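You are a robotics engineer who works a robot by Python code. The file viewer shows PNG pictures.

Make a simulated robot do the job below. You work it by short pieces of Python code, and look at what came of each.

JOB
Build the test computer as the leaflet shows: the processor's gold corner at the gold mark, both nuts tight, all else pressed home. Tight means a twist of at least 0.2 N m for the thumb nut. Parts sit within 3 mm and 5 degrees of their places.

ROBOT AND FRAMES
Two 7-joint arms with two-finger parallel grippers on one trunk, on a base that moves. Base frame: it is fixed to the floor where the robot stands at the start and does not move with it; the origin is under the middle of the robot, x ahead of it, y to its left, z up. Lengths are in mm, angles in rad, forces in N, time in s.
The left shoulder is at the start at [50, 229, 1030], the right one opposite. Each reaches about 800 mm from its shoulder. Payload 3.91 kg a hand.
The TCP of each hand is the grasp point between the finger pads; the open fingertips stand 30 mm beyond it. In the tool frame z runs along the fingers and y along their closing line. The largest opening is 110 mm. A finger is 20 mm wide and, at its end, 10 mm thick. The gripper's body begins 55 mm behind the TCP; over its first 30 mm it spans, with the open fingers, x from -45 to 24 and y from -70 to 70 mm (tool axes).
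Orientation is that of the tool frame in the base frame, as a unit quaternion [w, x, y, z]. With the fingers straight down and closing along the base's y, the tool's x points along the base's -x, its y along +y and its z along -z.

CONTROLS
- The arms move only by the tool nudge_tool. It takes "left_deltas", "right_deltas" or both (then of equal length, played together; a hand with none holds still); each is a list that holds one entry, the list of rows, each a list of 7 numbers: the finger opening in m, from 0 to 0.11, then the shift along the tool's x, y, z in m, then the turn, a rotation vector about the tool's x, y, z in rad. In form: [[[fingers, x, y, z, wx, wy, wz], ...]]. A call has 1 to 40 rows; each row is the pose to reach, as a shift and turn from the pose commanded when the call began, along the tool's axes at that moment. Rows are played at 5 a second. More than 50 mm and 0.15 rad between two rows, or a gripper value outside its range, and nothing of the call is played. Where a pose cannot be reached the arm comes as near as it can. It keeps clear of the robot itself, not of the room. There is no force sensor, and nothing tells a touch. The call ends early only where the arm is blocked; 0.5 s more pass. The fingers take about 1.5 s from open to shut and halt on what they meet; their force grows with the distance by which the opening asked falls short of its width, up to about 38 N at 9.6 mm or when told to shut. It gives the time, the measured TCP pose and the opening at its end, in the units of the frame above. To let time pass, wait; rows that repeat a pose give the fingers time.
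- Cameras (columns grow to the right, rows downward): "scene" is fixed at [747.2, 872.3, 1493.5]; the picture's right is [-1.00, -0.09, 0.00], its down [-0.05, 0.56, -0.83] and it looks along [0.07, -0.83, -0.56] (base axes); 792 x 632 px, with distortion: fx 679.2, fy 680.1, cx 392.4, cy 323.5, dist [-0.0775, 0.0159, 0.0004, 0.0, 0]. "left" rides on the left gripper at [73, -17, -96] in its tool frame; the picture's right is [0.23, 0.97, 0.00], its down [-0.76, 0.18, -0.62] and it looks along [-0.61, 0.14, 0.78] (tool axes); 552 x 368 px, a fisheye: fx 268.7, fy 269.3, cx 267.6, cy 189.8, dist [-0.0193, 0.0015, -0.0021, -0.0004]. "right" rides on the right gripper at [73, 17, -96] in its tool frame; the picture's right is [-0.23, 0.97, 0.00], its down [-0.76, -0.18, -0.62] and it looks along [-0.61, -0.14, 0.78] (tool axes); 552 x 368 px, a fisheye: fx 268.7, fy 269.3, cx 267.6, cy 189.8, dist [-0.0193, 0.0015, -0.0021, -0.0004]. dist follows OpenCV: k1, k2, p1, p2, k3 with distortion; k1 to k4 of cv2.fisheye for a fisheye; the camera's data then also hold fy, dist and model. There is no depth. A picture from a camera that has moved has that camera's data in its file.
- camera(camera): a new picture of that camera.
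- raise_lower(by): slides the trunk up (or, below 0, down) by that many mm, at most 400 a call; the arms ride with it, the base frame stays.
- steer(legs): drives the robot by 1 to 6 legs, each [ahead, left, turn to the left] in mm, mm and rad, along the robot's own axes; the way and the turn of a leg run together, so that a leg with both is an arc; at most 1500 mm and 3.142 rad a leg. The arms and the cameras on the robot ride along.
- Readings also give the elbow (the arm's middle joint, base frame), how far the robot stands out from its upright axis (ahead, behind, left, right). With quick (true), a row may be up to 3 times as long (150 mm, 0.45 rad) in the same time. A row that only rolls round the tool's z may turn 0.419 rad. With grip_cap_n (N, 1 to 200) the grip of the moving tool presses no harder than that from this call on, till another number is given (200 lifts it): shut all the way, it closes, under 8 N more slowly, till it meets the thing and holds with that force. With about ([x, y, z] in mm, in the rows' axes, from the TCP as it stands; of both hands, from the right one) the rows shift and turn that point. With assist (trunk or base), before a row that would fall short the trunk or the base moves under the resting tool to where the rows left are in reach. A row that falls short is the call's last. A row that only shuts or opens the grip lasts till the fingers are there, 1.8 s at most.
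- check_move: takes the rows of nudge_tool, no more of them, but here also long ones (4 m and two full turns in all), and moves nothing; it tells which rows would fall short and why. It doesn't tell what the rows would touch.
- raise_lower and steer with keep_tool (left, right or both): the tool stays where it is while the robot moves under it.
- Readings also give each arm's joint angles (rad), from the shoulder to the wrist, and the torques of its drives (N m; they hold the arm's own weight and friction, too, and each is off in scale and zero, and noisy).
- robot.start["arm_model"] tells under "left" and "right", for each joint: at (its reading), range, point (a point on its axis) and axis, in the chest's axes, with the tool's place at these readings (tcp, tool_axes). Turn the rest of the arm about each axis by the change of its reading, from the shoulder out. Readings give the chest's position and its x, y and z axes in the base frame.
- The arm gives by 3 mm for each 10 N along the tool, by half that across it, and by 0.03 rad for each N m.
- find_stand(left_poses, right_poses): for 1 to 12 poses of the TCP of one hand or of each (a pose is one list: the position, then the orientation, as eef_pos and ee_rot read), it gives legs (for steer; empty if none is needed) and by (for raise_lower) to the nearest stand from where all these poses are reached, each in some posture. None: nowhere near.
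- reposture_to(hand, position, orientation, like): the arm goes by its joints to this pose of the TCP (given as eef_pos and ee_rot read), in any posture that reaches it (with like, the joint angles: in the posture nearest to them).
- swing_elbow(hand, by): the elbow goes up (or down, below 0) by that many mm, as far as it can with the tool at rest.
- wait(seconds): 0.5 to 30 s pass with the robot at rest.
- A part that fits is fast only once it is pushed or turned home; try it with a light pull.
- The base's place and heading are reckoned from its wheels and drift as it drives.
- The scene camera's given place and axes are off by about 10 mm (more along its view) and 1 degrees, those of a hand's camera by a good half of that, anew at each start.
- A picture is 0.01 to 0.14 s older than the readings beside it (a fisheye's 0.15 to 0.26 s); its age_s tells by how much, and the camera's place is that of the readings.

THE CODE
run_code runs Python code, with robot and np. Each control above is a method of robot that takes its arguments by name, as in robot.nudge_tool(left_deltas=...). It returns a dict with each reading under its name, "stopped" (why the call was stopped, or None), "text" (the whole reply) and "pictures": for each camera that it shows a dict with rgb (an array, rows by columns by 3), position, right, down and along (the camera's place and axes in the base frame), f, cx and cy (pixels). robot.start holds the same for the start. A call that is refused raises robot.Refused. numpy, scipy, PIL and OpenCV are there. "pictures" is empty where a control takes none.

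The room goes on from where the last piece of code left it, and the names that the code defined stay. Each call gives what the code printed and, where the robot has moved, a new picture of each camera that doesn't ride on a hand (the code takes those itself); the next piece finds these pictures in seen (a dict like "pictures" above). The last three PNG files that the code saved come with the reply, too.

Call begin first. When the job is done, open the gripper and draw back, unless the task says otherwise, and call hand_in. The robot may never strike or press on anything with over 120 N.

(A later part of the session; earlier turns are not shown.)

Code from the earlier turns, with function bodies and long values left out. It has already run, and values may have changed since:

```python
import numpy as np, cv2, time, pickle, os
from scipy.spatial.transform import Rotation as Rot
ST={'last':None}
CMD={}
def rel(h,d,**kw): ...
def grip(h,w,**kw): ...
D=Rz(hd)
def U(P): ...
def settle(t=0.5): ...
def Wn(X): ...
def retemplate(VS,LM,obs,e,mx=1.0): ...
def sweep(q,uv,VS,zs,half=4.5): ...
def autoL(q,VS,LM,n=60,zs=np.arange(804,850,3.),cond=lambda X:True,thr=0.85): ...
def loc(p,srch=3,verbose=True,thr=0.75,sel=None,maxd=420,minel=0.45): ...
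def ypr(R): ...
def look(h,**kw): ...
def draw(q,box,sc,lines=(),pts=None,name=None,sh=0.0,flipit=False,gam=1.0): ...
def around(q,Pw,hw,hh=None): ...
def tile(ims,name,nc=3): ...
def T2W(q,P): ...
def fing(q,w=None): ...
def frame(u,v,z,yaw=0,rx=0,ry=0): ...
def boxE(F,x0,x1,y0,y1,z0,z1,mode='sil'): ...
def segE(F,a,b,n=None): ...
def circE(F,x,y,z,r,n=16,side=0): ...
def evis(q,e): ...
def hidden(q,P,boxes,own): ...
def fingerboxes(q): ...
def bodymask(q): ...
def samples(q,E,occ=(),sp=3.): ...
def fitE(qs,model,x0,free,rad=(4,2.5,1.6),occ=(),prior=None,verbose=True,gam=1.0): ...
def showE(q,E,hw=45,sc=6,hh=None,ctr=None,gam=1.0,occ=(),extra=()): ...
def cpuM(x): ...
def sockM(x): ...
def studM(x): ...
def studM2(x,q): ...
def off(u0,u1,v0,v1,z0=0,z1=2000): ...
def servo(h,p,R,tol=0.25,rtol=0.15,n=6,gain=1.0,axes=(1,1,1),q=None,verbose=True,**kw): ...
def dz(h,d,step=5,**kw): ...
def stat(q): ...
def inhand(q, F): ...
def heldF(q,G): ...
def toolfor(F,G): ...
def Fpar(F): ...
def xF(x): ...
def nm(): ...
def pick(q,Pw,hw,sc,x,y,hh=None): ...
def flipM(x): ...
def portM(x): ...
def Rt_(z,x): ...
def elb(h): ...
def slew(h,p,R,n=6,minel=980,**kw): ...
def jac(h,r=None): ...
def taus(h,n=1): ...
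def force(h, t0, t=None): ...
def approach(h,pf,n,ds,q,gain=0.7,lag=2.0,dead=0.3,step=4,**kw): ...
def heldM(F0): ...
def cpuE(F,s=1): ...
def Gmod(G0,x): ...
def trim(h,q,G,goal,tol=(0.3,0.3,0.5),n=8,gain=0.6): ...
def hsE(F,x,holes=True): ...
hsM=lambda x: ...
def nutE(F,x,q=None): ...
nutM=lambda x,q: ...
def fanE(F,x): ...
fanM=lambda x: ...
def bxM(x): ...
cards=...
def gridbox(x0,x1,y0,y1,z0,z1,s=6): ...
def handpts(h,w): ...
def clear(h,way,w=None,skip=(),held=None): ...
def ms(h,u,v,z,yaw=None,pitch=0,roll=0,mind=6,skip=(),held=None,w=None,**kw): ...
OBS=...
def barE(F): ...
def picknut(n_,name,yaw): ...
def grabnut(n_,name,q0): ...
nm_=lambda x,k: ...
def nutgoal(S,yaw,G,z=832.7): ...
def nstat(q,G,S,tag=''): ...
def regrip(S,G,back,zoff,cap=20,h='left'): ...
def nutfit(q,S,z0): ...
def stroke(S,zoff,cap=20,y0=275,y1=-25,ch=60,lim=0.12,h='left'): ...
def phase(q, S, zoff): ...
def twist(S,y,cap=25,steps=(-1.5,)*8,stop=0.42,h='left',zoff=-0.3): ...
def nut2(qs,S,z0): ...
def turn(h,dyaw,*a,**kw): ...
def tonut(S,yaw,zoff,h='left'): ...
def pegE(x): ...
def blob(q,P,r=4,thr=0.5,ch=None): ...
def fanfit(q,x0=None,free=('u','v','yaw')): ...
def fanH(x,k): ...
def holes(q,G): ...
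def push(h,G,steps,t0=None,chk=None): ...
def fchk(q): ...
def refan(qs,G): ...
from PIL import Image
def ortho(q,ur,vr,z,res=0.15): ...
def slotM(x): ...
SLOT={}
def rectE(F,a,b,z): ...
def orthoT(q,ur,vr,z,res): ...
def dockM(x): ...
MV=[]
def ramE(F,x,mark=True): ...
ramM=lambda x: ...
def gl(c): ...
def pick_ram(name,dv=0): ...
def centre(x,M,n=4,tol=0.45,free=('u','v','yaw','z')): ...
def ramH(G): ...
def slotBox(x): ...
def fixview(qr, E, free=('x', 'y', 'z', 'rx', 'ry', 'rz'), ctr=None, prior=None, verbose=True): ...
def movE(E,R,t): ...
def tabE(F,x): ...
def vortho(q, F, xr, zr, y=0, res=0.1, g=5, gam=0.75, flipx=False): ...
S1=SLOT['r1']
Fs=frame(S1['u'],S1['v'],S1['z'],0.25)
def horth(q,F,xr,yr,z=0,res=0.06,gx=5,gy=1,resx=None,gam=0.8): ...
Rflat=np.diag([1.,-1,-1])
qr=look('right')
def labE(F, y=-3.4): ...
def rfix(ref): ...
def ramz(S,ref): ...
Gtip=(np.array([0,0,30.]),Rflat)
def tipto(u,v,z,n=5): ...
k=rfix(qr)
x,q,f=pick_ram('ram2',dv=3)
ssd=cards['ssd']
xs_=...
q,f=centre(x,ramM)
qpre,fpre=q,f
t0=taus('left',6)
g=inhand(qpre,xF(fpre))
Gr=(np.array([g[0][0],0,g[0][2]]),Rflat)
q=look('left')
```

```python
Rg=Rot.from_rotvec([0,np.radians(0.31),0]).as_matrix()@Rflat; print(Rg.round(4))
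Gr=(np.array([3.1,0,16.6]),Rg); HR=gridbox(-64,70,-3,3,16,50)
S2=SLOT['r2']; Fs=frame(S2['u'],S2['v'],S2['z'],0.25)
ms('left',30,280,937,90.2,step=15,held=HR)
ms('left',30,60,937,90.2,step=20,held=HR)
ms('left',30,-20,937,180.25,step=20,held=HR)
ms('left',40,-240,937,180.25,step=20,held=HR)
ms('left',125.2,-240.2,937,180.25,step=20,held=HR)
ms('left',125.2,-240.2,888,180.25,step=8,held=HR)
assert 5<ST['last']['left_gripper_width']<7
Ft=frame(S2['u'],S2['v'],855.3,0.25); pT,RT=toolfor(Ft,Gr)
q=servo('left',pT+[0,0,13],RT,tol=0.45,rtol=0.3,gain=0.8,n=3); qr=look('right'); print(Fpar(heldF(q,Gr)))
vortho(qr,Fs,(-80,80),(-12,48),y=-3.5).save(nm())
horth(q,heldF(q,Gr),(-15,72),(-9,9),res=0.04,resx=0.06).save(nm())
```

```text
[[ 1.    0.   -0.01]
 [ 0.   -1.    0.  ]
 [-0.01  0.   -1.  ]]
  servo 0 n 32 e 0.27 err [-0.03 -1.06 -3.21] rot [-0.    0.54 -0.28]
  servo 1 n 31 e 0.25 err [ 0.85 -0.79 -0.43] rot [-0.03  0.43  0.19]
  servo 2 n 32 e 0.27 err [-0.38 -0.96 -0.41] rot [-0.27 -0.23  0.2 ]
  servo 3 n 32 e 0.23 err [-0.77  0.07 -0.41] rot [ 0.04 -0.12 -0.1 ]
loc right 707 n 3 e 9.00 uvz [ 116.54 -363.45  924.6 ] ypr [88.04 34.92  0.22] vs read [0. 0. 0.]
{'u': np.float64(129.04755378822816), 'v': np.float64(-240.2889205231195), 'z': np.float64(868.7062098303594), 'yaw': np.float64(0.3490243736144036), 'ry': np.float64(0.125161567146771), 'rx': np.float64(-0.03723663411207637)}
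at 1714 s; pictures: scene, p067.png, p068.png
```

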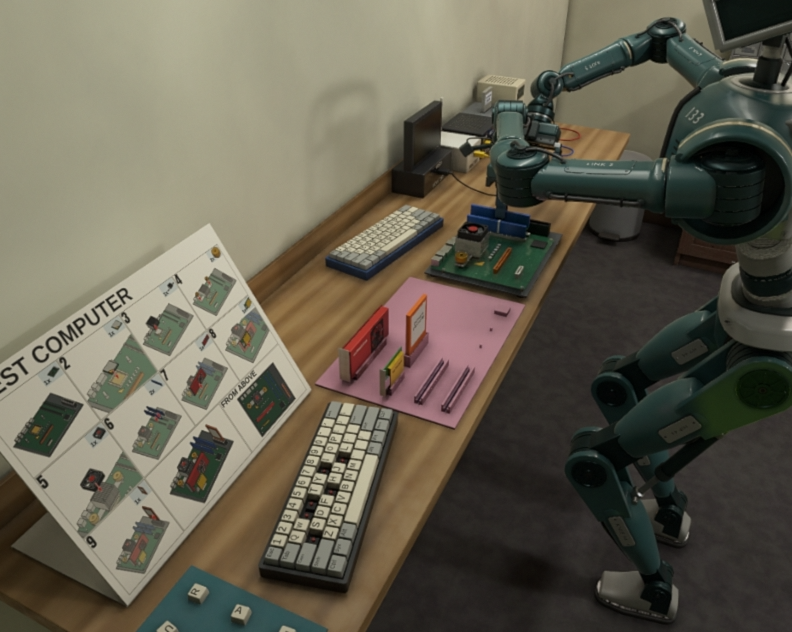

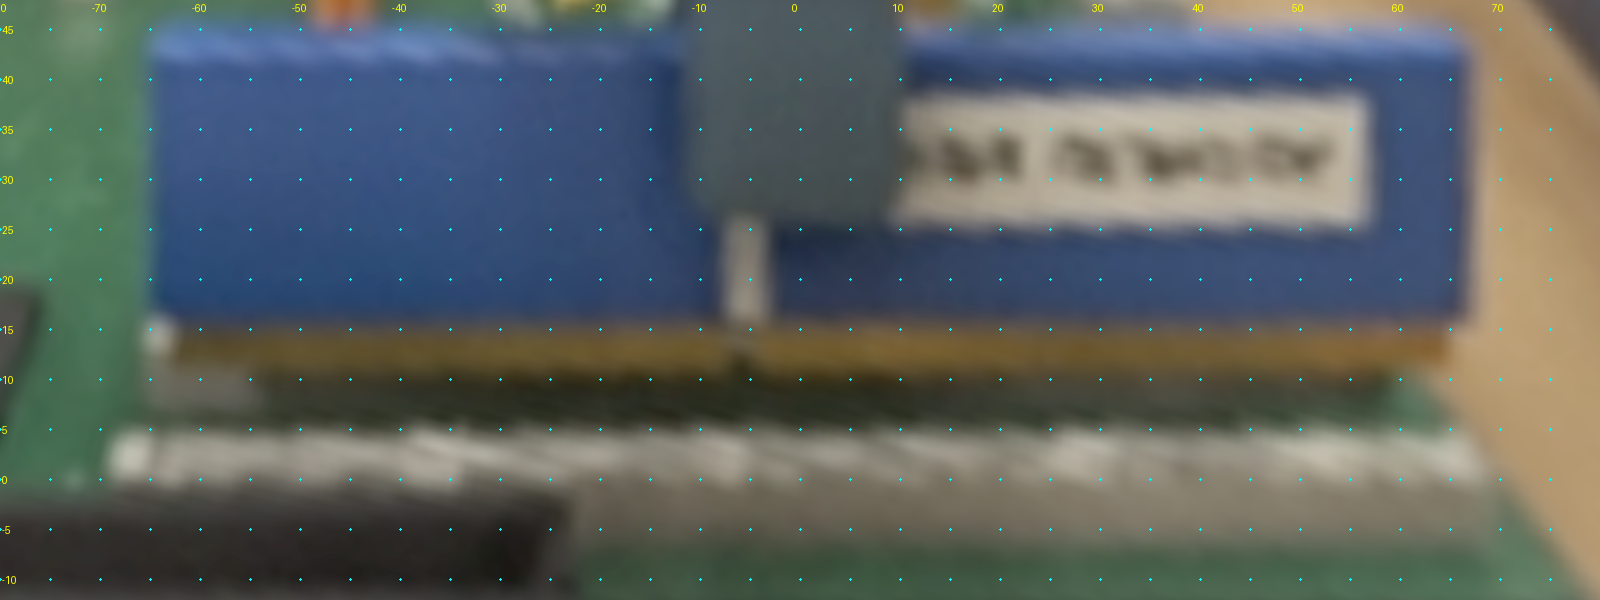

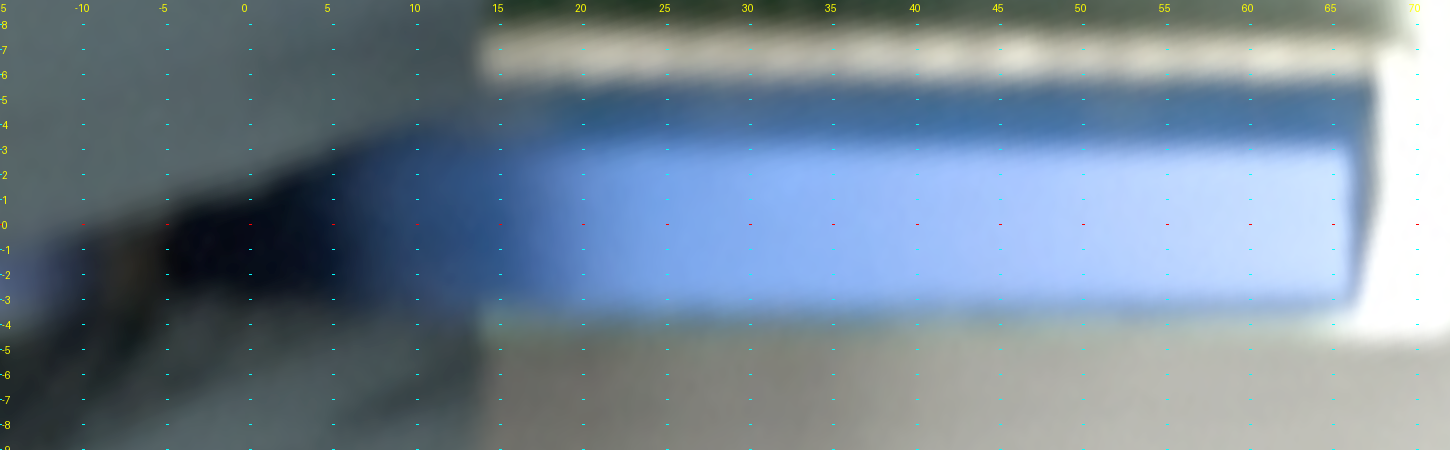

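```python
Gr=(np.array([3.35,0,16.6]),Rg)
q=trim('left',q,Gr,(S2['u'],S2['v'],862),tol=(0.4,0.3,1.2),n=6); print(Fpar(heldF(q,Gr)))
pT=Ft[0]-q['Rt']@Gr[0]
t0=taus('left',6)
res=approach('left',pT,np.array([0,0,1.]),[5.5,4.5,3.5,2.5,1.5,0.5,0],q,lag=2.0,dead=0.3)
q=look('left'); print(Fpar(heldF(q,Gr)))
if Fpar(heldF(q,Gr))['z']<856.3:
    o=push('left',Gr,[-2,-3,-3,-2],t0)
    lagz=((CMD['left'][0]-o[-1]['t'])@D)[2]
    o=push('left',Gr,[-lagz,2,1,1],t0)
k=rfix(qr); vortho(k,Fs,(-80,80),(-12,40),y=-3.5).save(nm())
```

```text
trim 0 [-0.99  0.07 -6.7 ] w 5.9 n 32
  trim 1 [ 0.75 -0.31 -2.38] w 5.9 n 32
  trim 2 [ 0.38  0.65 -2.21] w 5.9 n 26
  trim 3 [-0.92 -0.93 -0.92] w 5.9 n 29
  trim 4 [-0.25  0.72  0.19] w 5.9 n 28
  trim 5 [-0.34  0.49  0.26] w 5.9 n 27
  trim 6 [-0.41  0.54 -1.02] w 5.9 n 29
{'u': np.float64(128.7224721916232), 'v': np.float64(-240.75364912239854), 'z': np.float64(863.0165199011017), 'yaw': np.float64(0.3637794543914646), 'ry': np.float64(0.08461802994595105), 'rx': np.float64(-0.03708647115357124)}
  d 5.5 at 4.48 lag -1.02 lat [0.03 0.63 0.  ] F [-0.5 -0.3  0.4] w 5.9 n 28 e 0.22 ypr [-179.62    0.48   -0.  ]
  d 4.5 at 3.41 lag -1.09 lat [0.   0.55 0.  ] F [-0.6  0.2  0.4] w 5.9 n 27 e 0.26 ypr [-179.64    0.44    0.04]
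  d 3.5 at 1.93 lag -1.57 lat [ 0.01 -0.3   0.  ] F [ 0.3 -1.  -0.4] w 5.9 n 26 e 0.27 ypr [-179.67    0.44   -0.07]
  d 2.5 at 1.92 lag -0.58 lat [ 0.01 -0.3   0.  ] F [-0.2 -1.2  0.1] w 5.9 n 26 e 0.24 ypr [-179.67    0.43   -0.07]
  d 1.5 at -0.21 lag -1.71 lat [ 0.02 -0.18  0.  ] F [-0.5 -0.5  0. ] w 5.9 n 26 e 0.19 ypr [-179.65    0.44   -0.01]
  d 0.5 at -0.38 lag -0.88 lat [0.03 0.02 0.  ] F [-0.3 -1.  -2.6] w 5.9 n 26 e 0.25 ypr [-179.67    0.33   -0.05]
  d 0.0 at -0.39 lag -0.39 lat [0.01 0.02 0.  ] F [-0.7 -0.5 -3.3] w 5.9 n 26 e 0.22 ypr [-179.68    0.32   -0.05]
loc left 721 n 25 e 0.23 uvz [ 125.07 -240.21  871.48] ypr [-179.67    0.33   -0.05] vs read [-0.55 -0.1  -0.12]
{'u': np.float64(128.32157819109386), 'v': np.float64(-240.17717098382533), 'z': np.float64(854.8628557716428), 'yaw': np.float64(0.3282953064201388), 'ry': np.float64(0.021823119302001565), 'rx': np.float64(0.054867584023149625)}
 dz -2.0 part 128.20 -240.10 854.72 ypr 0.31 0.03 0.02 cmd-act [-0.41 -1.96 -3.53] F [-2.01 -0.64 -6.4 ] w 5.9 n 26  
 dz -3.0 part 128.25 -240.12 854.75 ypr 0.30 0.04 0.02 cmd-act [-0.47 -1.93 -6.55] F [  0.49  -2.18 -13.03] w 5.9 n 26  
 dz -3.0 part 128.27 -240.18 854.75 ypr 0.32 0.03 0.10 cmd-act [-0.48 -1.86 -9.55] F [  0.34  -5.91 -19.07] w 5.9 n 26  
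 dz -2.0 part 128.25 -240.15 854.75 ypr 0.31 -0.05 0.03 cmd-act [ -0.44  -1.9  -11.55] F [ -0.13  -4.31 -22.46] w 5.9 n 26  
 dz +11.6 part 128.27 -240.19 854.73 ypr 0.33 0.05 0.12 cmd-act [-0.49 -1.84  0.01] F [-0.1  -3.39  1.47] w 5.9 n 26  
 dz +2.0 part 128.31 -240.16 854.81 ypr 0.34 0.08 0.14 cmd-act [-0.54 -1.86  1.93] F [-1.38 -2.95  5.48] w 5.9 n 26  
 dz +1.0 part 128.44 -240.24 855.00 ypr 0.34 0.08 0.17 cmd-act [-0.66 -1.78  2.75] F [ 0.79 -1.79  8.57] w 5.9 n 25  
 dz +1.0 part 128.48 -240.22 855.17 ypr 0.34 0.09 0.14 cmd-act [-0.71 -1.8   3.58] F [ 2.33 -2.68 11.99] w 5.9 n 26
at 1739 s; pictures: scene, p069.png
```

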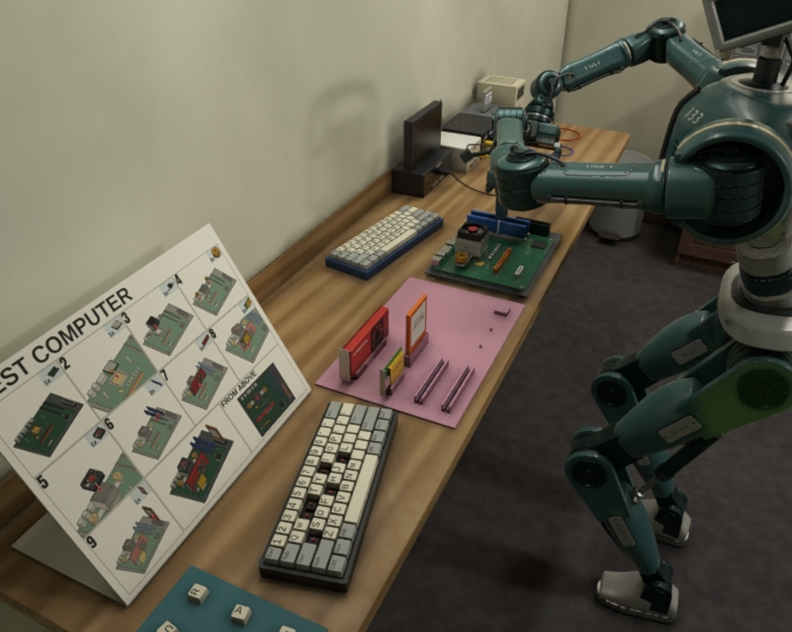

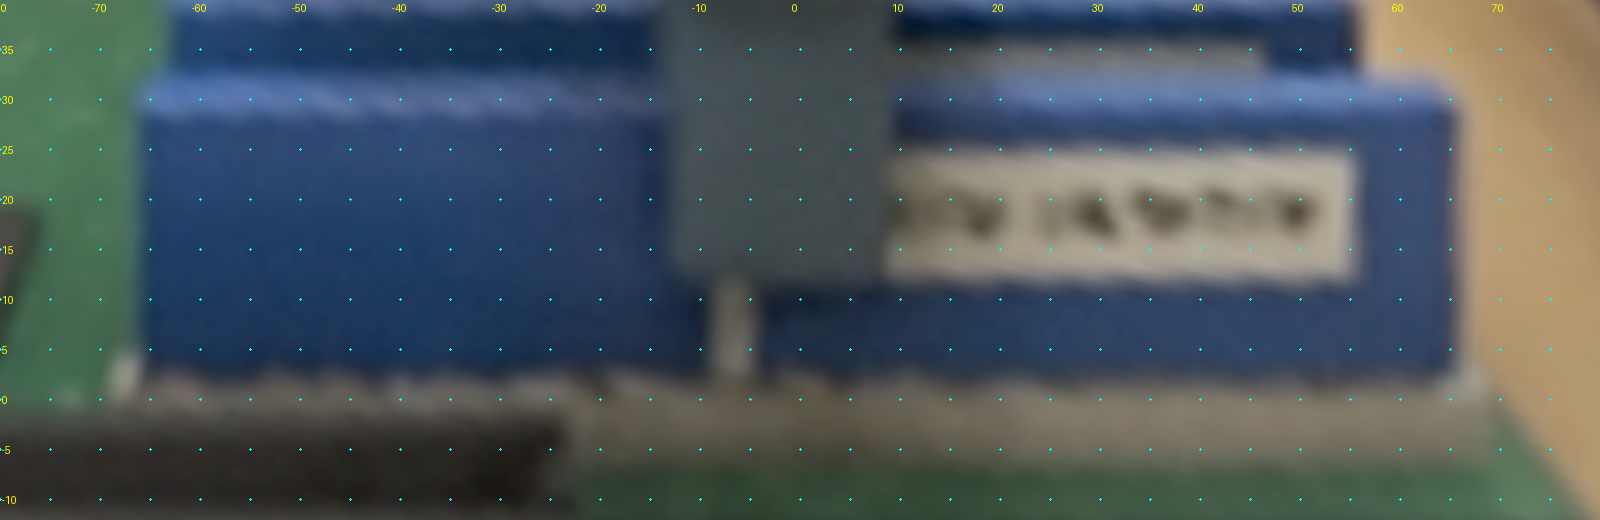

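```python
o=push('left',Gr,[-4,-4,-4,-3],t0)
lagz=((CMD['left'][0]-o[-1]['t'])@D)[2]; dz('left',-lagz-1.0)
grip('left',14); dz('left',55,step=8); q=look('left')
OBS['ramB']=(61,195,-244,-236.5,800,856); off(55,200,-248,-232)
k=look('right'); vortho(k,Fs,(-80,80),(-12,48),y=-3.5).save(nm())
ms('left',50,-100,950,180,step=25)
ms('left',60,120,975,90,step=25); grip('left',110)
GV=[]
for (u,v,z,yaw,pit) in [(186,200,970,90,0),(186,260,950,90,0),(186,282,965,0,0),(150,300,965,0,0),(110,310,965,0,10),(186,300,965,180,0),(186,310,950,270,0)]:
    try:
        ms('left',u,v,z,yaw,pit,step=25); GV.append(look('left'))
    except Exception as e: print('skip',u,v,z,yaw,e)
tile([Image.fromarray(k['rgb'][::-1,::-1]) for k in GV],nm(),3)
```

```text
dz -4.0 part 128.45 -240.17 855.29 ypr 0.36 0.00 0.03 cmd-act [-0.66 -1.88 -0.54] F [-1.61 -1.64  4.02] w 5.9 n 26  
 dz -4.0 part 128.43 -240.16 855.25 ypr 0.33 0.00 -0.00 cmd-act [-0.63 -1.9  -4.5 ] F [ 0.43 -2.29 -5.  ] w 5.9 n 26  
 dz -4.0 part 128.42 -240.19 855.19 ypr 0.33 -0.01 0.02 cmd-act [-0.62 -1.87 -8.44] F [  0.21  -6.42 -12.35] w 5.9 n 26  
 dz -3.0 part 128.39 -240.17 855.14 ypr 0.35 -0.04 0.02 cmd-act [ -0.59  -1.88 -11.39] F [  1.74  -7.93 -18.23] w 5.9 n 26  
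loc left 735 n 31 e 0.23 uvz [ 124.13 -240.33  926.56] ypr [-179.67    0.29    0.  ] vs read [-0.09  0.79  0.69]
loc right 736 n 3 e 0.69 uvz [ 116.36 -363.14  924.97] ypr [88.06 34.92  0.22] vs read [-0.68  0.39  0.42]
loc left 737 n 5 e 0.25 uvz [187.38 200.   969.49] ypr [89.91 -0.1   0.16] vs read [ 0.06 -0.05 -0.27]
loc left 738 n 4 e 0.17 uvz [188.07 257.74 949.58] ypr [90.06  0.17  0.08] vs read [ 0.24 -0.52 -0.2 ]
loc left 739 n 3 e 9.00 uvz [185.82 281.98 966.69] ypr [ 0.12 -0.21 -0.14] vs read [0. 0. 0.]
loc left 740 n 4 e 0.28 uvz [148.41 298.67 963.84] ypr [ 0.06 -0.21 -0.15] vs read [0.   0.26 0.04]
loc left 741 n 3 e 9.00 uvz [109.82 310.68 964.64] ypr [0.06 9.87 0.15] vs read [0. 0. 0.]
loc left 742 n 1 e 9.00 uvz [186.02 299.43 964.09] ypr [-179.97   -0.05   -0.2 ] vs read [0. 0. 0.]
loc left 743 n 1 e 9.00 uvz [185.63 310.9  951.18] ypr [-89.81  -0.     0.21] vs read [0. 0. 0.]
at 1780 s; pictures: scene, p070.png, p071.png
```

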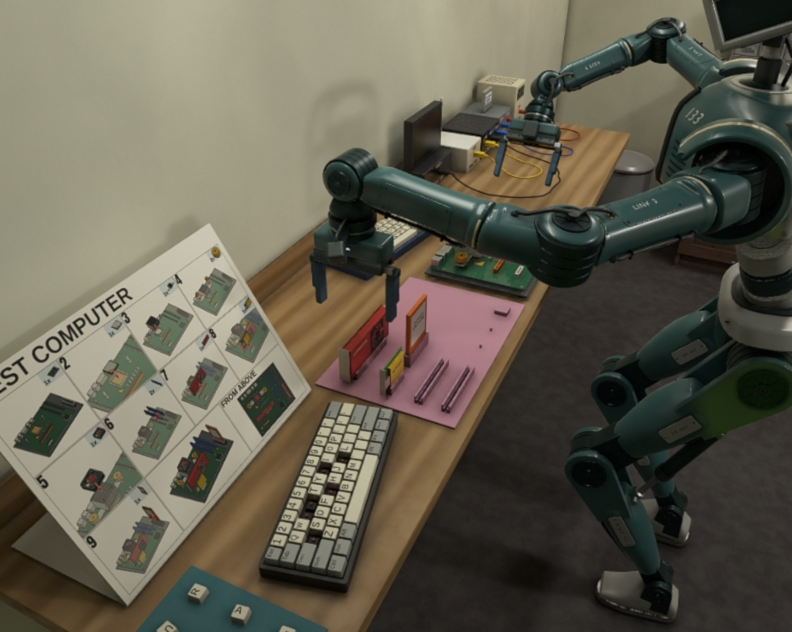

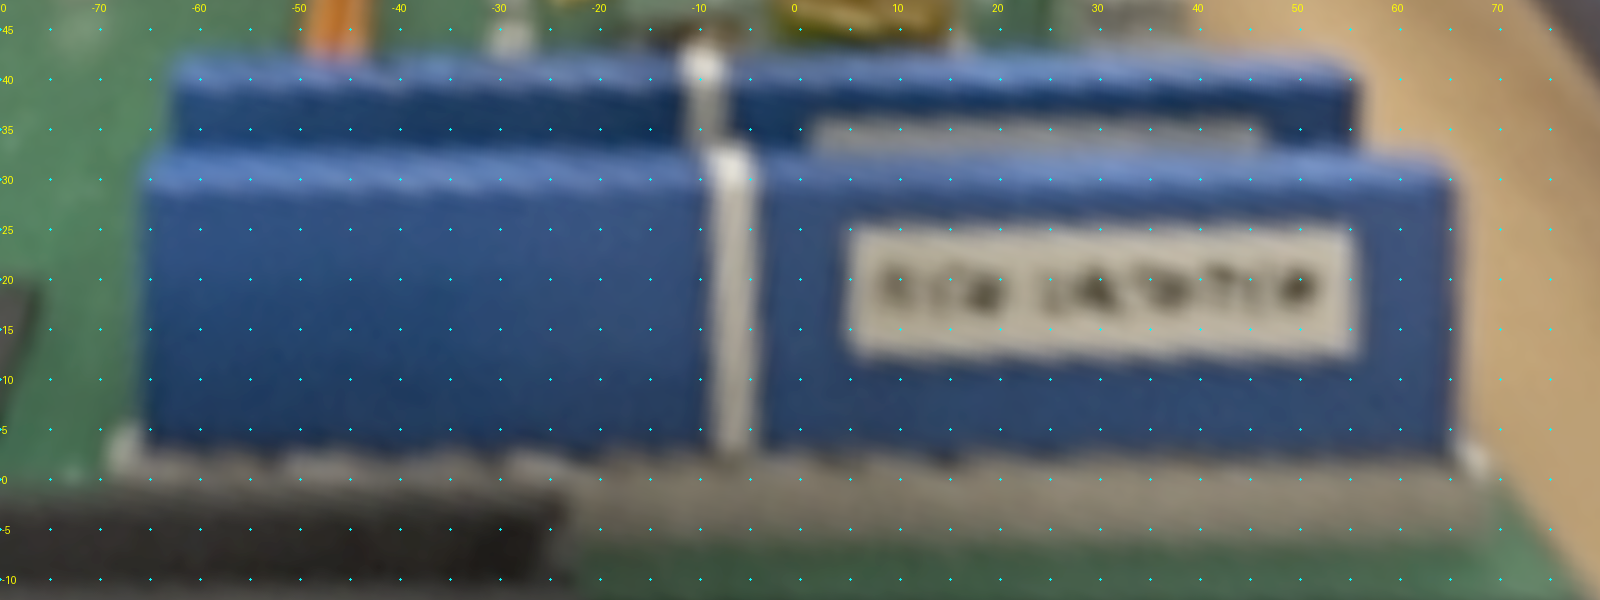

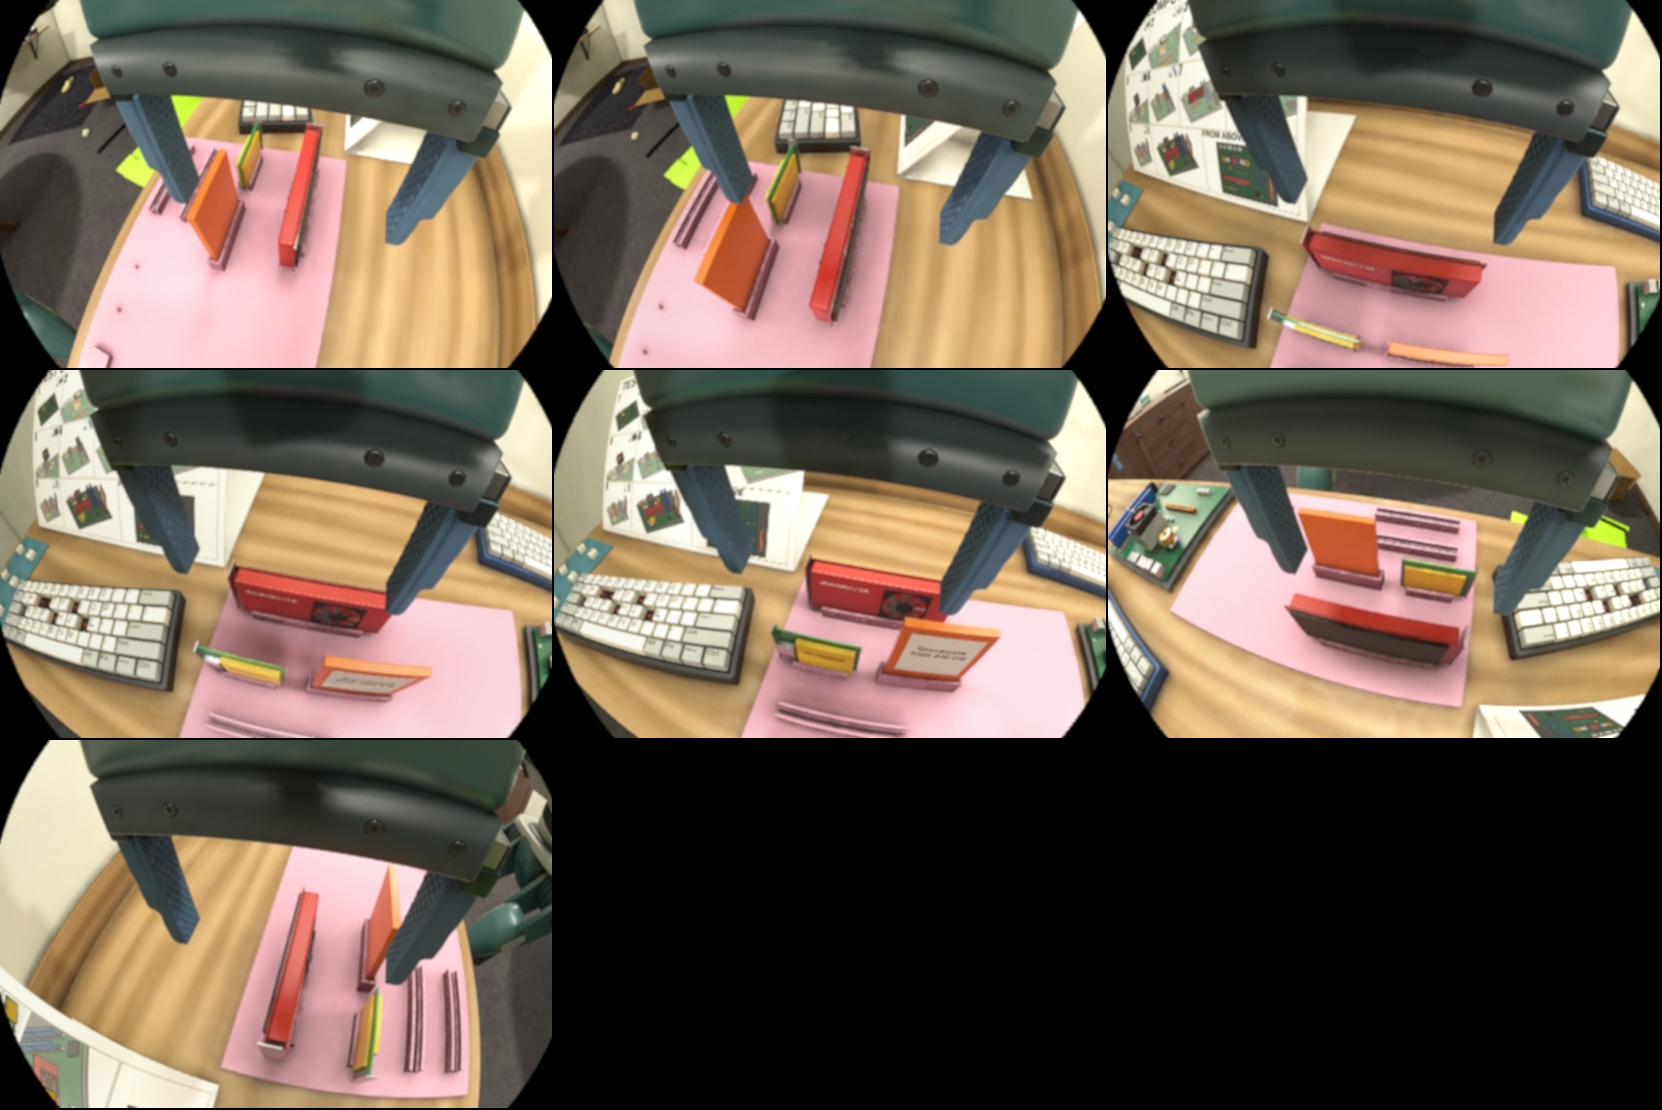

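```python
def gpuE(F,x): # frame: x along -v (away from the bracket), y toward the rear board, origin at the top middle of the shroud
    return boxE(F,-x['L'],x['L'],-x['t'],x['t'],-x['h'],0)
def gpuT(F,x): return rectE(F,x['L'],x['t'],0)
gp=dict(u=185,v=281,z=868,yaw=-90,L=68,t=6.5,h=48,rx=0,ry=0)
qs=GV+[MV[0]]
gp=fitE(qs,lambda x: gpuT(xF(x),x),gp,['u','v','z','yaw','t','L'],rad=(5,3,2))
ims=[showE(k,gpuT(xF(gp),gp),hw=95,sc=3.4,gam=0.8) for k in GV[:2]+GV[3:]]
tile(ims,nm(),3)
```

```text
fit n 763 med 0.51 u=185.25(0.05) v=280.78(0.11) z=868.04(0.10) yaw=-89.87(0.07) t=8.13(0.05) L=68.38(0.11)
at 1780 s; pictures: p072.png
```

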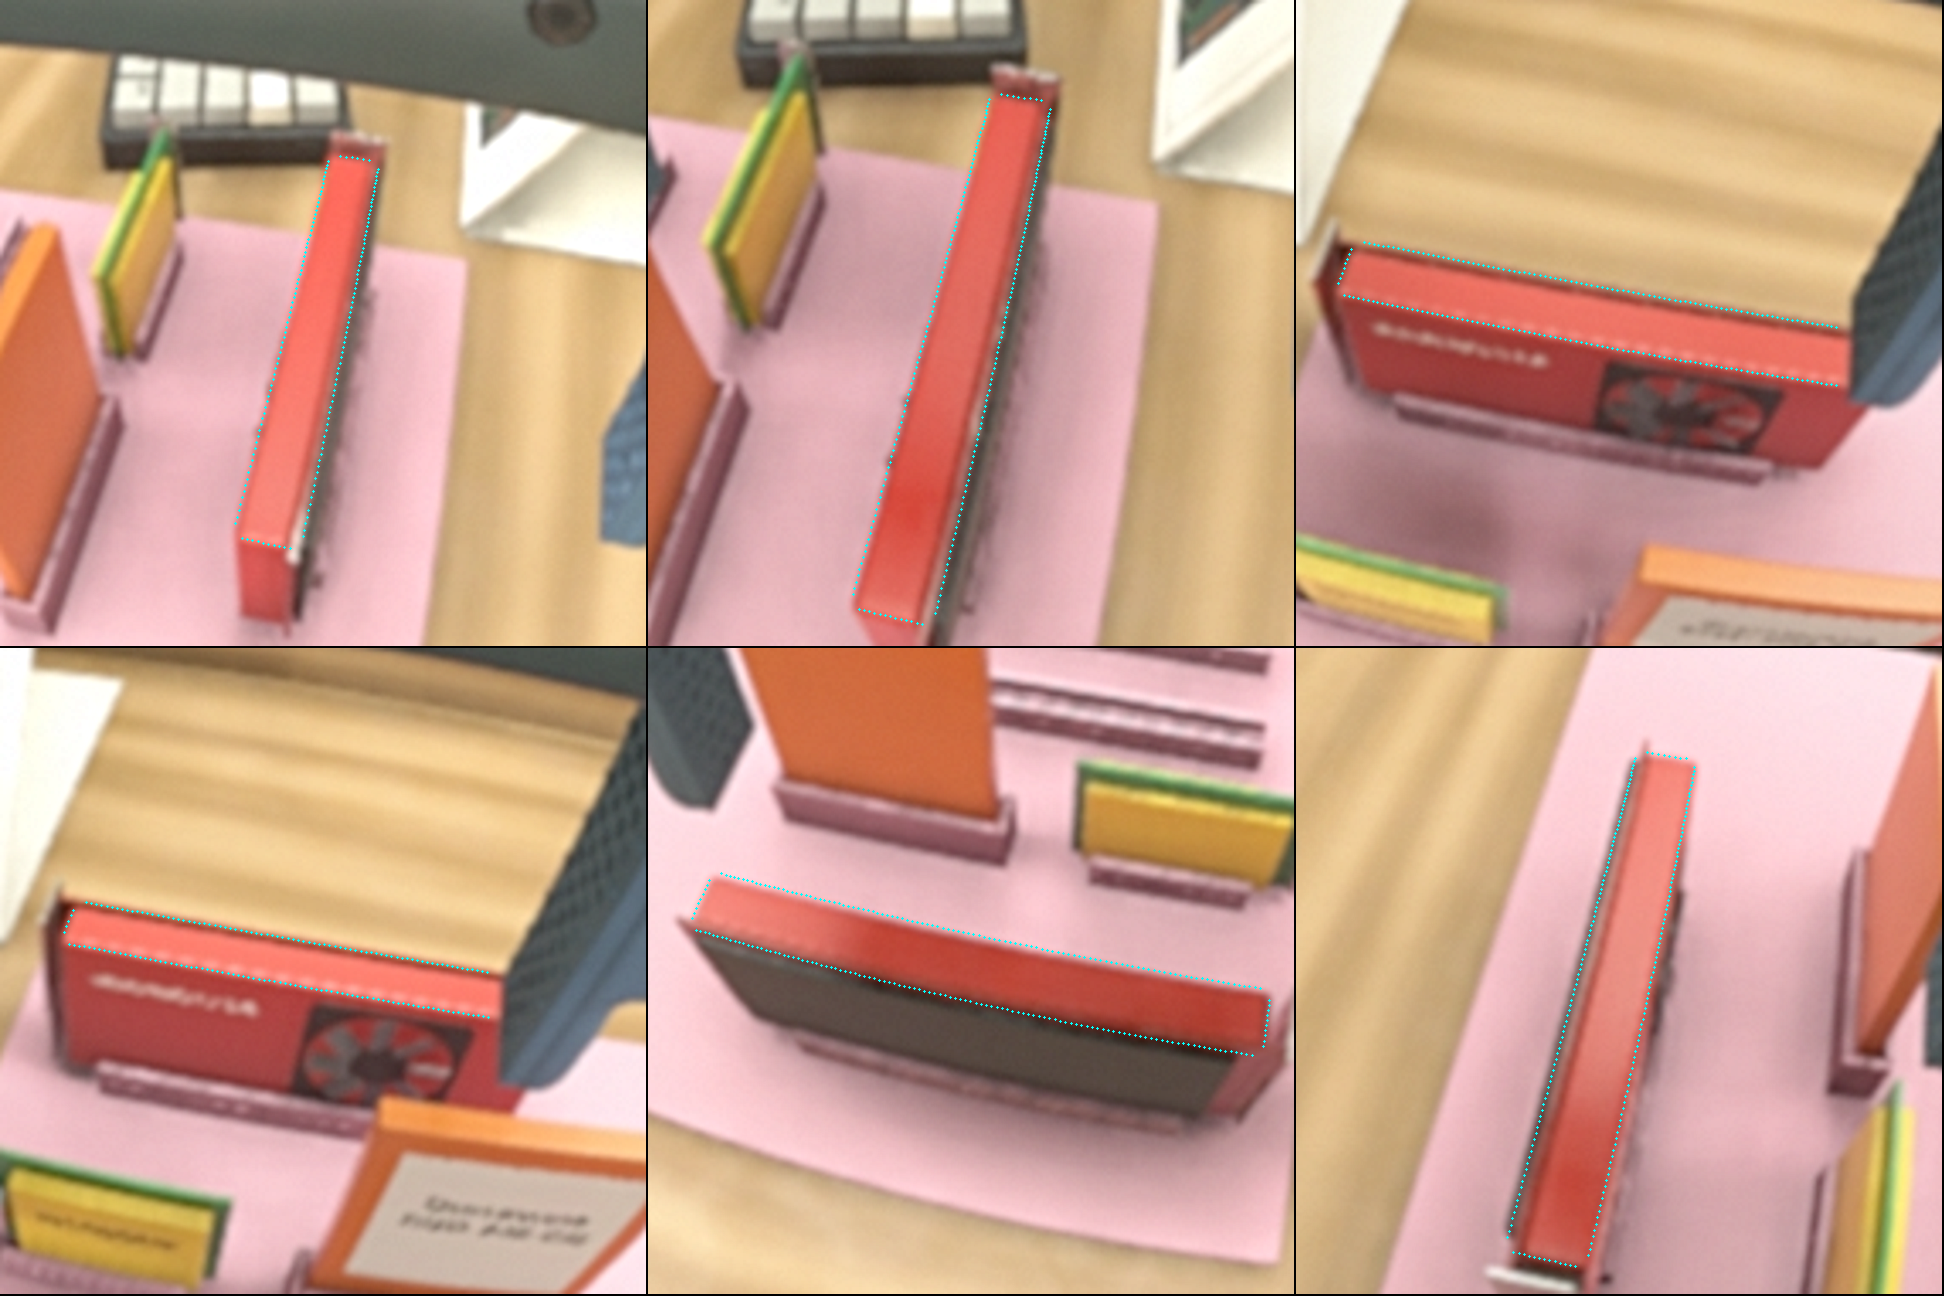

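```python
gp.update(u=185.6,t=8.4)
gM=lambda x: gpuT(xF(x),x)
ms('left',186,290,965,270,step=20); grip('left',40); ms('left',185.6,283,965,90.1,step=20)
ms('left',185.6,283,905,90.1,step=10,skip=('gpu',))
q=look('left'); ims=[horth(q,xF(gp),(-80,80),(-16,16),res=0.06,resx=0.1,gy=2)]
print(U(q['t']))
ms('left',185.6,283,879,90.1,step=6,skip=('gpu',))
q=look('left'); ims.append(horth(q,xF(gp),(-80,80),(-16,16),res=0.06,resx=0.1,gy=2)); print(U(q['t']),inhand(q,xF(gp))[0])
tile(ims,nm(),1)
```

```text
loc left 744 n 2 e 9.00 uvz [185.81 285.73 904.58] ypr [89.82  0.1   0.47] vs read [0. 0. 0.]
[185.81 285.73 904.58]
loc left 745 n 2 e 9.00 uvz [185.31 283.78 880.4 ] ypr [90.47  0.06  0.41] vs read [0. 0. 0.]
[185.31 283.78 880.4 ] [ 3.01 -0.35 12.35]
at 1796 s; pictures: scene, p073.png
```

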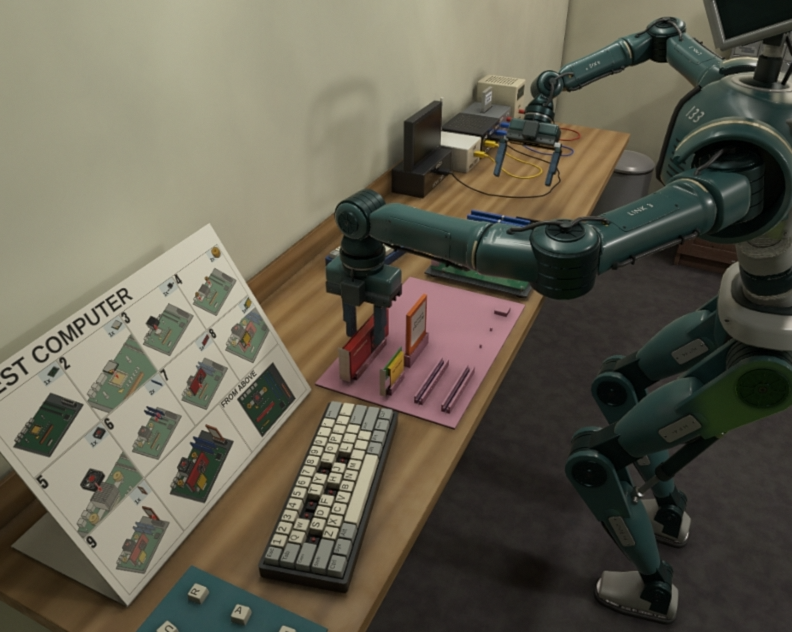

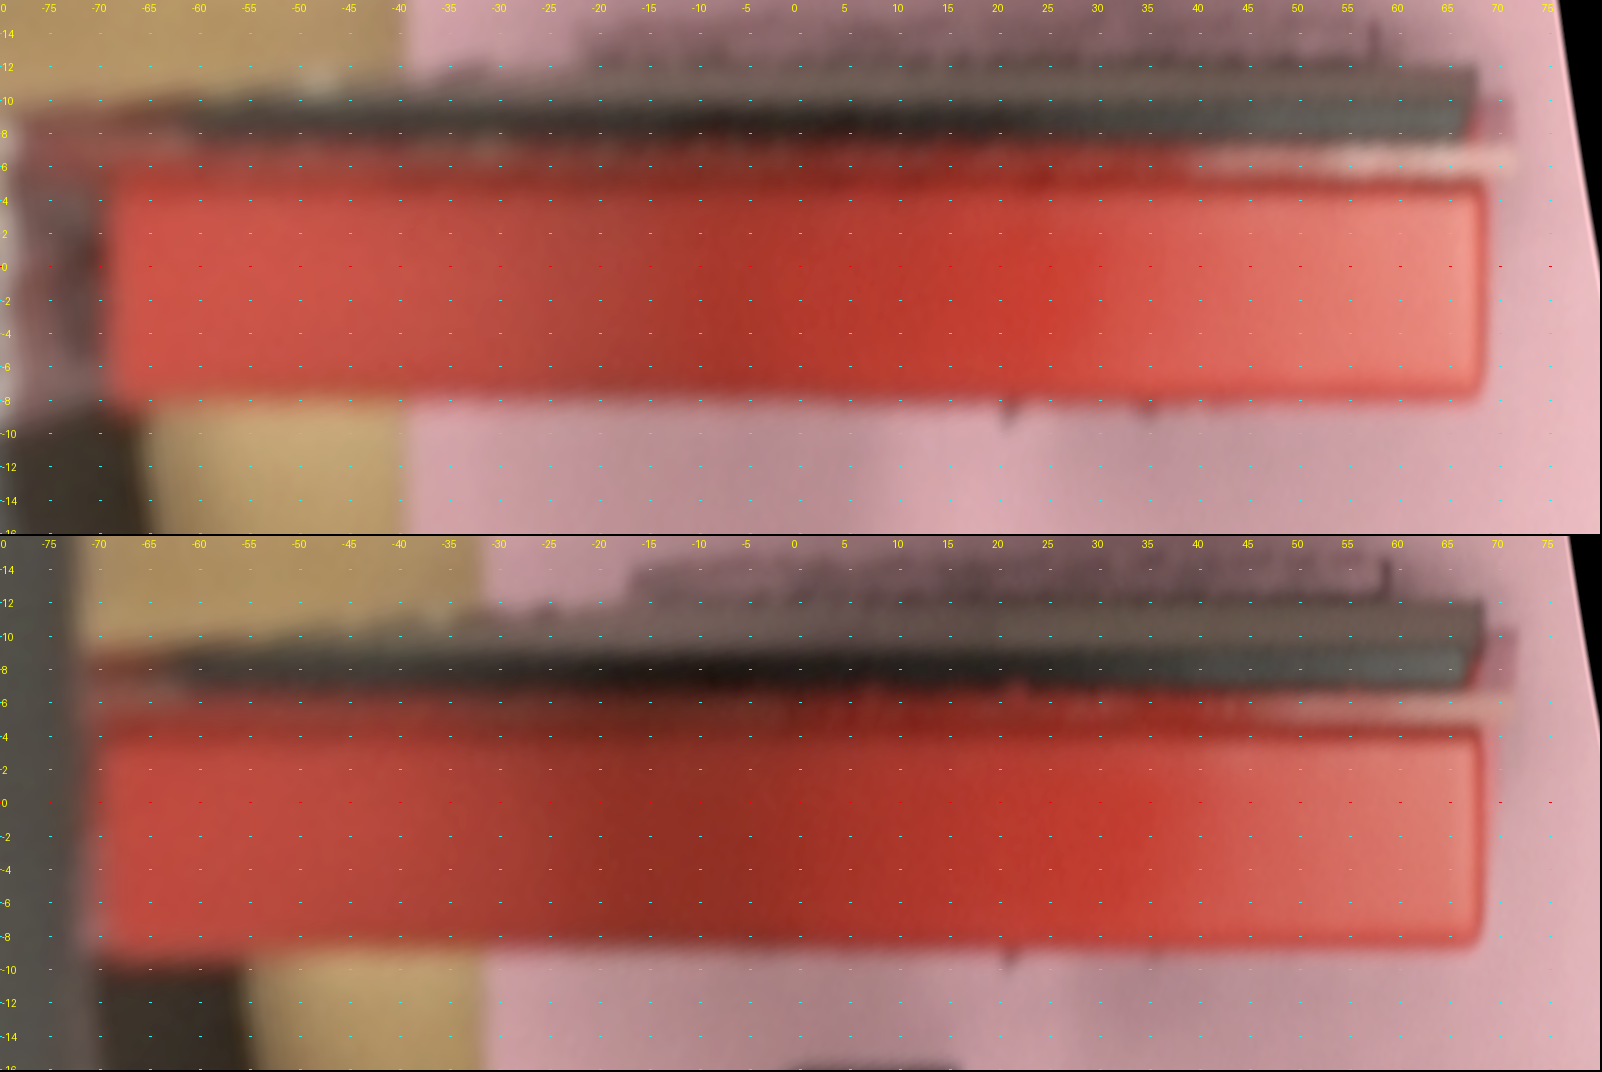

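```python
rel('left',q['Rt'][:,1]*-0.5); turn('left',-0.3)
t0=taus('left',6)
grip('left',0,grip_cap_n=12); settle(1.0); print(ST['last']['left_gripper_width'],force('left',t0))
grip('left',0,grip_cap_n=200); q=look('left',verbose=False); g=inhand(q,xF(gp)); print(g[0],g[1].round(4)*100,q['w'],ypr(q['Rt']))
Gg=(np.array([g[0][0],0,g[0][2]]),Rot.from_rotvec([0,np.radians(ypr(q['Rt'])[1]),0]).as_matrix()@Rflat)
off(165,205,200,365)
o=push('left',Gg,[3,4,8],t0)
dz('left',90,step=10); q=look('left'); print(q['w'])
OBS.pop('gpu'); OBS['hold3']=(182,200,230,340,800,820)
horth(q,heldF(q,Gg),(-15,80),(-14,14),res=0.04,resx=0.06).save(nm())
```

```text
18.2 [-0.05  0.09 -0.08]
[ 2.18  0.78 11.5 ] [[ 100.     -0.05   -0.23]
 [  -0.05 -100.      0.59]
 [  -0.23   -0.59 -100.  ]] 17.9 [90.1   0.13  0.34]
 dz +3.0 part 186.24 281.95 870.73 ypr -89.92 -0.02 -0.38 cmd-act [-0.21 -1.1  -0.24] F [0.44 0.1  1.09] w 17.9 n 2  
 dz +4.0 part 186.78 280.19 876.34 ypr -89.95 -0.01 -0.40 cmd-act [-0.76  0.66 -1.84] F [ 0.99 -0.47  1.05] w 17.9 n 3  
 dz +8.0 part 187.18 280.42 883.20 ypr -89.96 0.03 -0.36 cmd-act [-1.15  0.44 -0.71] F [ 1.06 -0.23  0.67] w 17.9 n 2  
loc left 750 n 2 e 9.00 uvz [186.78 282.7  985.65] ypr [90.04  0.15  0.36] vs read [0. 0. 0.]
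17.9
at 1810 s; pictures: scene, p074.png
```

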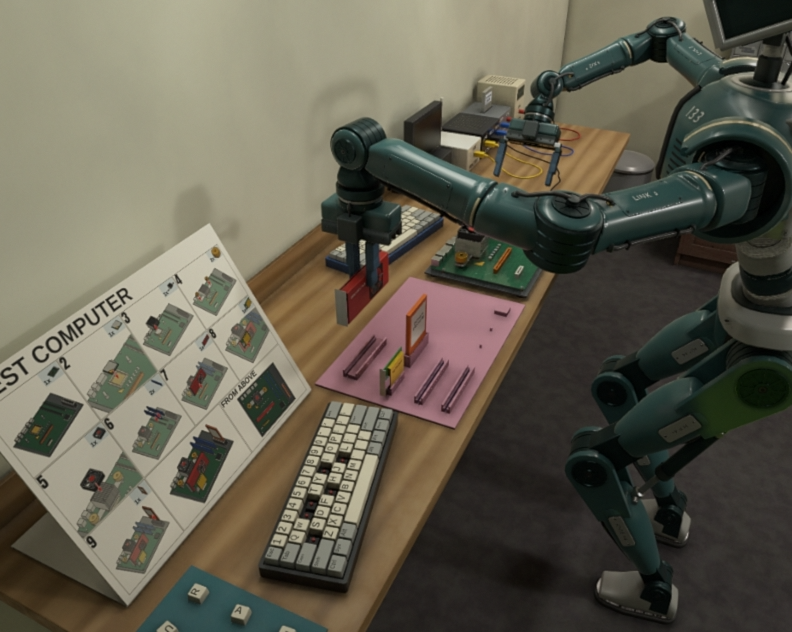

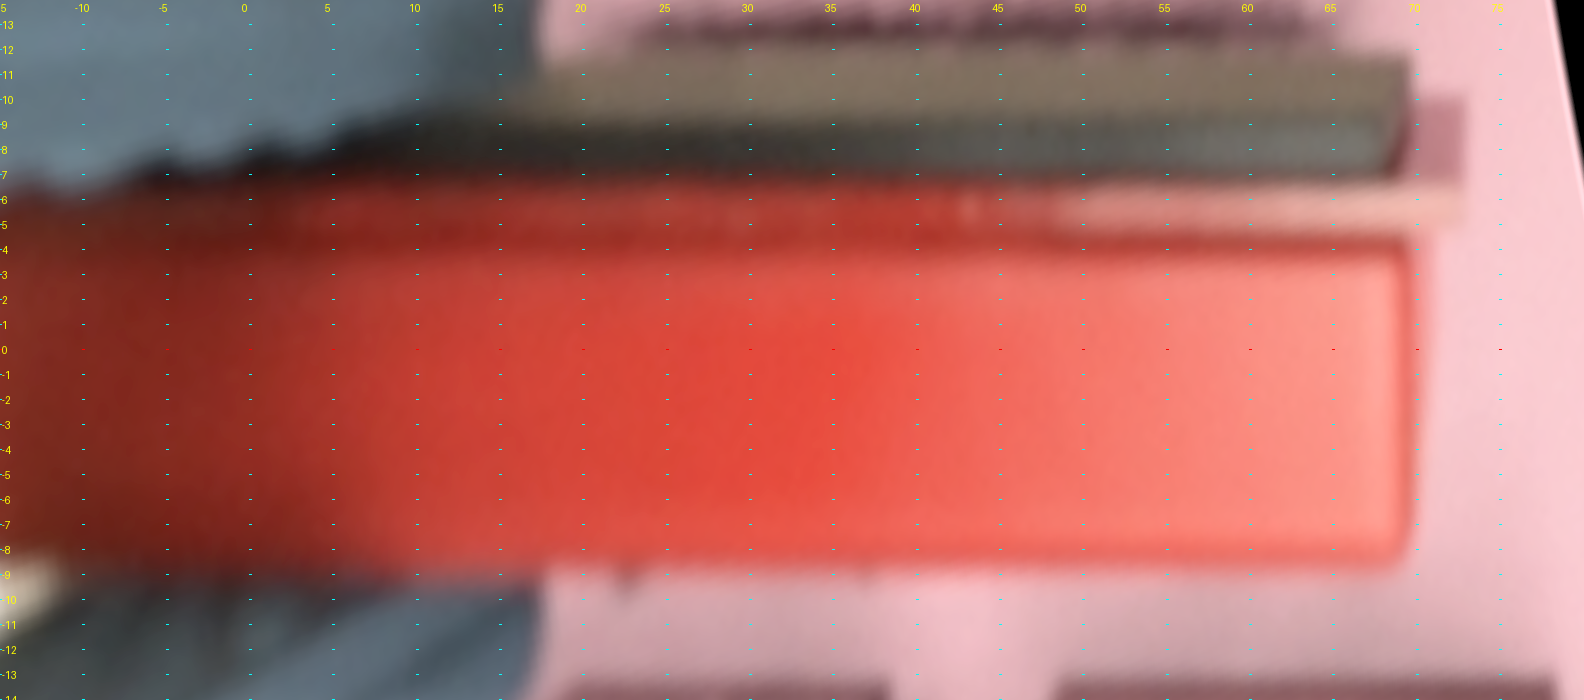

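```python
HG=gridbox(-76,76,-12,12,5,80)
ms('left',170,100,985,90.1,step=20,held=HG)
ms('left',120,-100,985,90.1,step=20,held=HG)
ms('left',120,-140,985,0,step=20,held=HG)
ms('left',115,-240,960,0,step=15,held=HG)
assert 17<ST['last']['left_gripper_width']<19
q=look('left'); qr=look('right'); F=heldF(q,Gg); print(Fpar(F)); qg1,qrg1=q,qr
vortho(qr,F,(-85,85),(-75,12),y=6.6,flipx=True).save(nm())
```

```text
loc left 751 n 36 e 0.13 uvz [ 117.04 -238.72  960.49] ypr [-0.01  0.32 -0.04] vs read [-0.39  0.17  0.42]
loc right 752 n 3 e 9.00 uvz [ 116.99 -363.48  924.49] ypr [88.11 34.95  0.25] vs read [0. 0. 0.]
{'u': np.float64(114.92963500262893), 'v': np.float64(-238.72707655231332), 'z': np.float64(948.9826201717166), 'yaw': np.float64(179.99450037659665), 'ry': np.float64(0.18855218663315537), 'rx': np.float64(0.04140085501525742)}
at 1826 s; pictures: scene, p075.png
```

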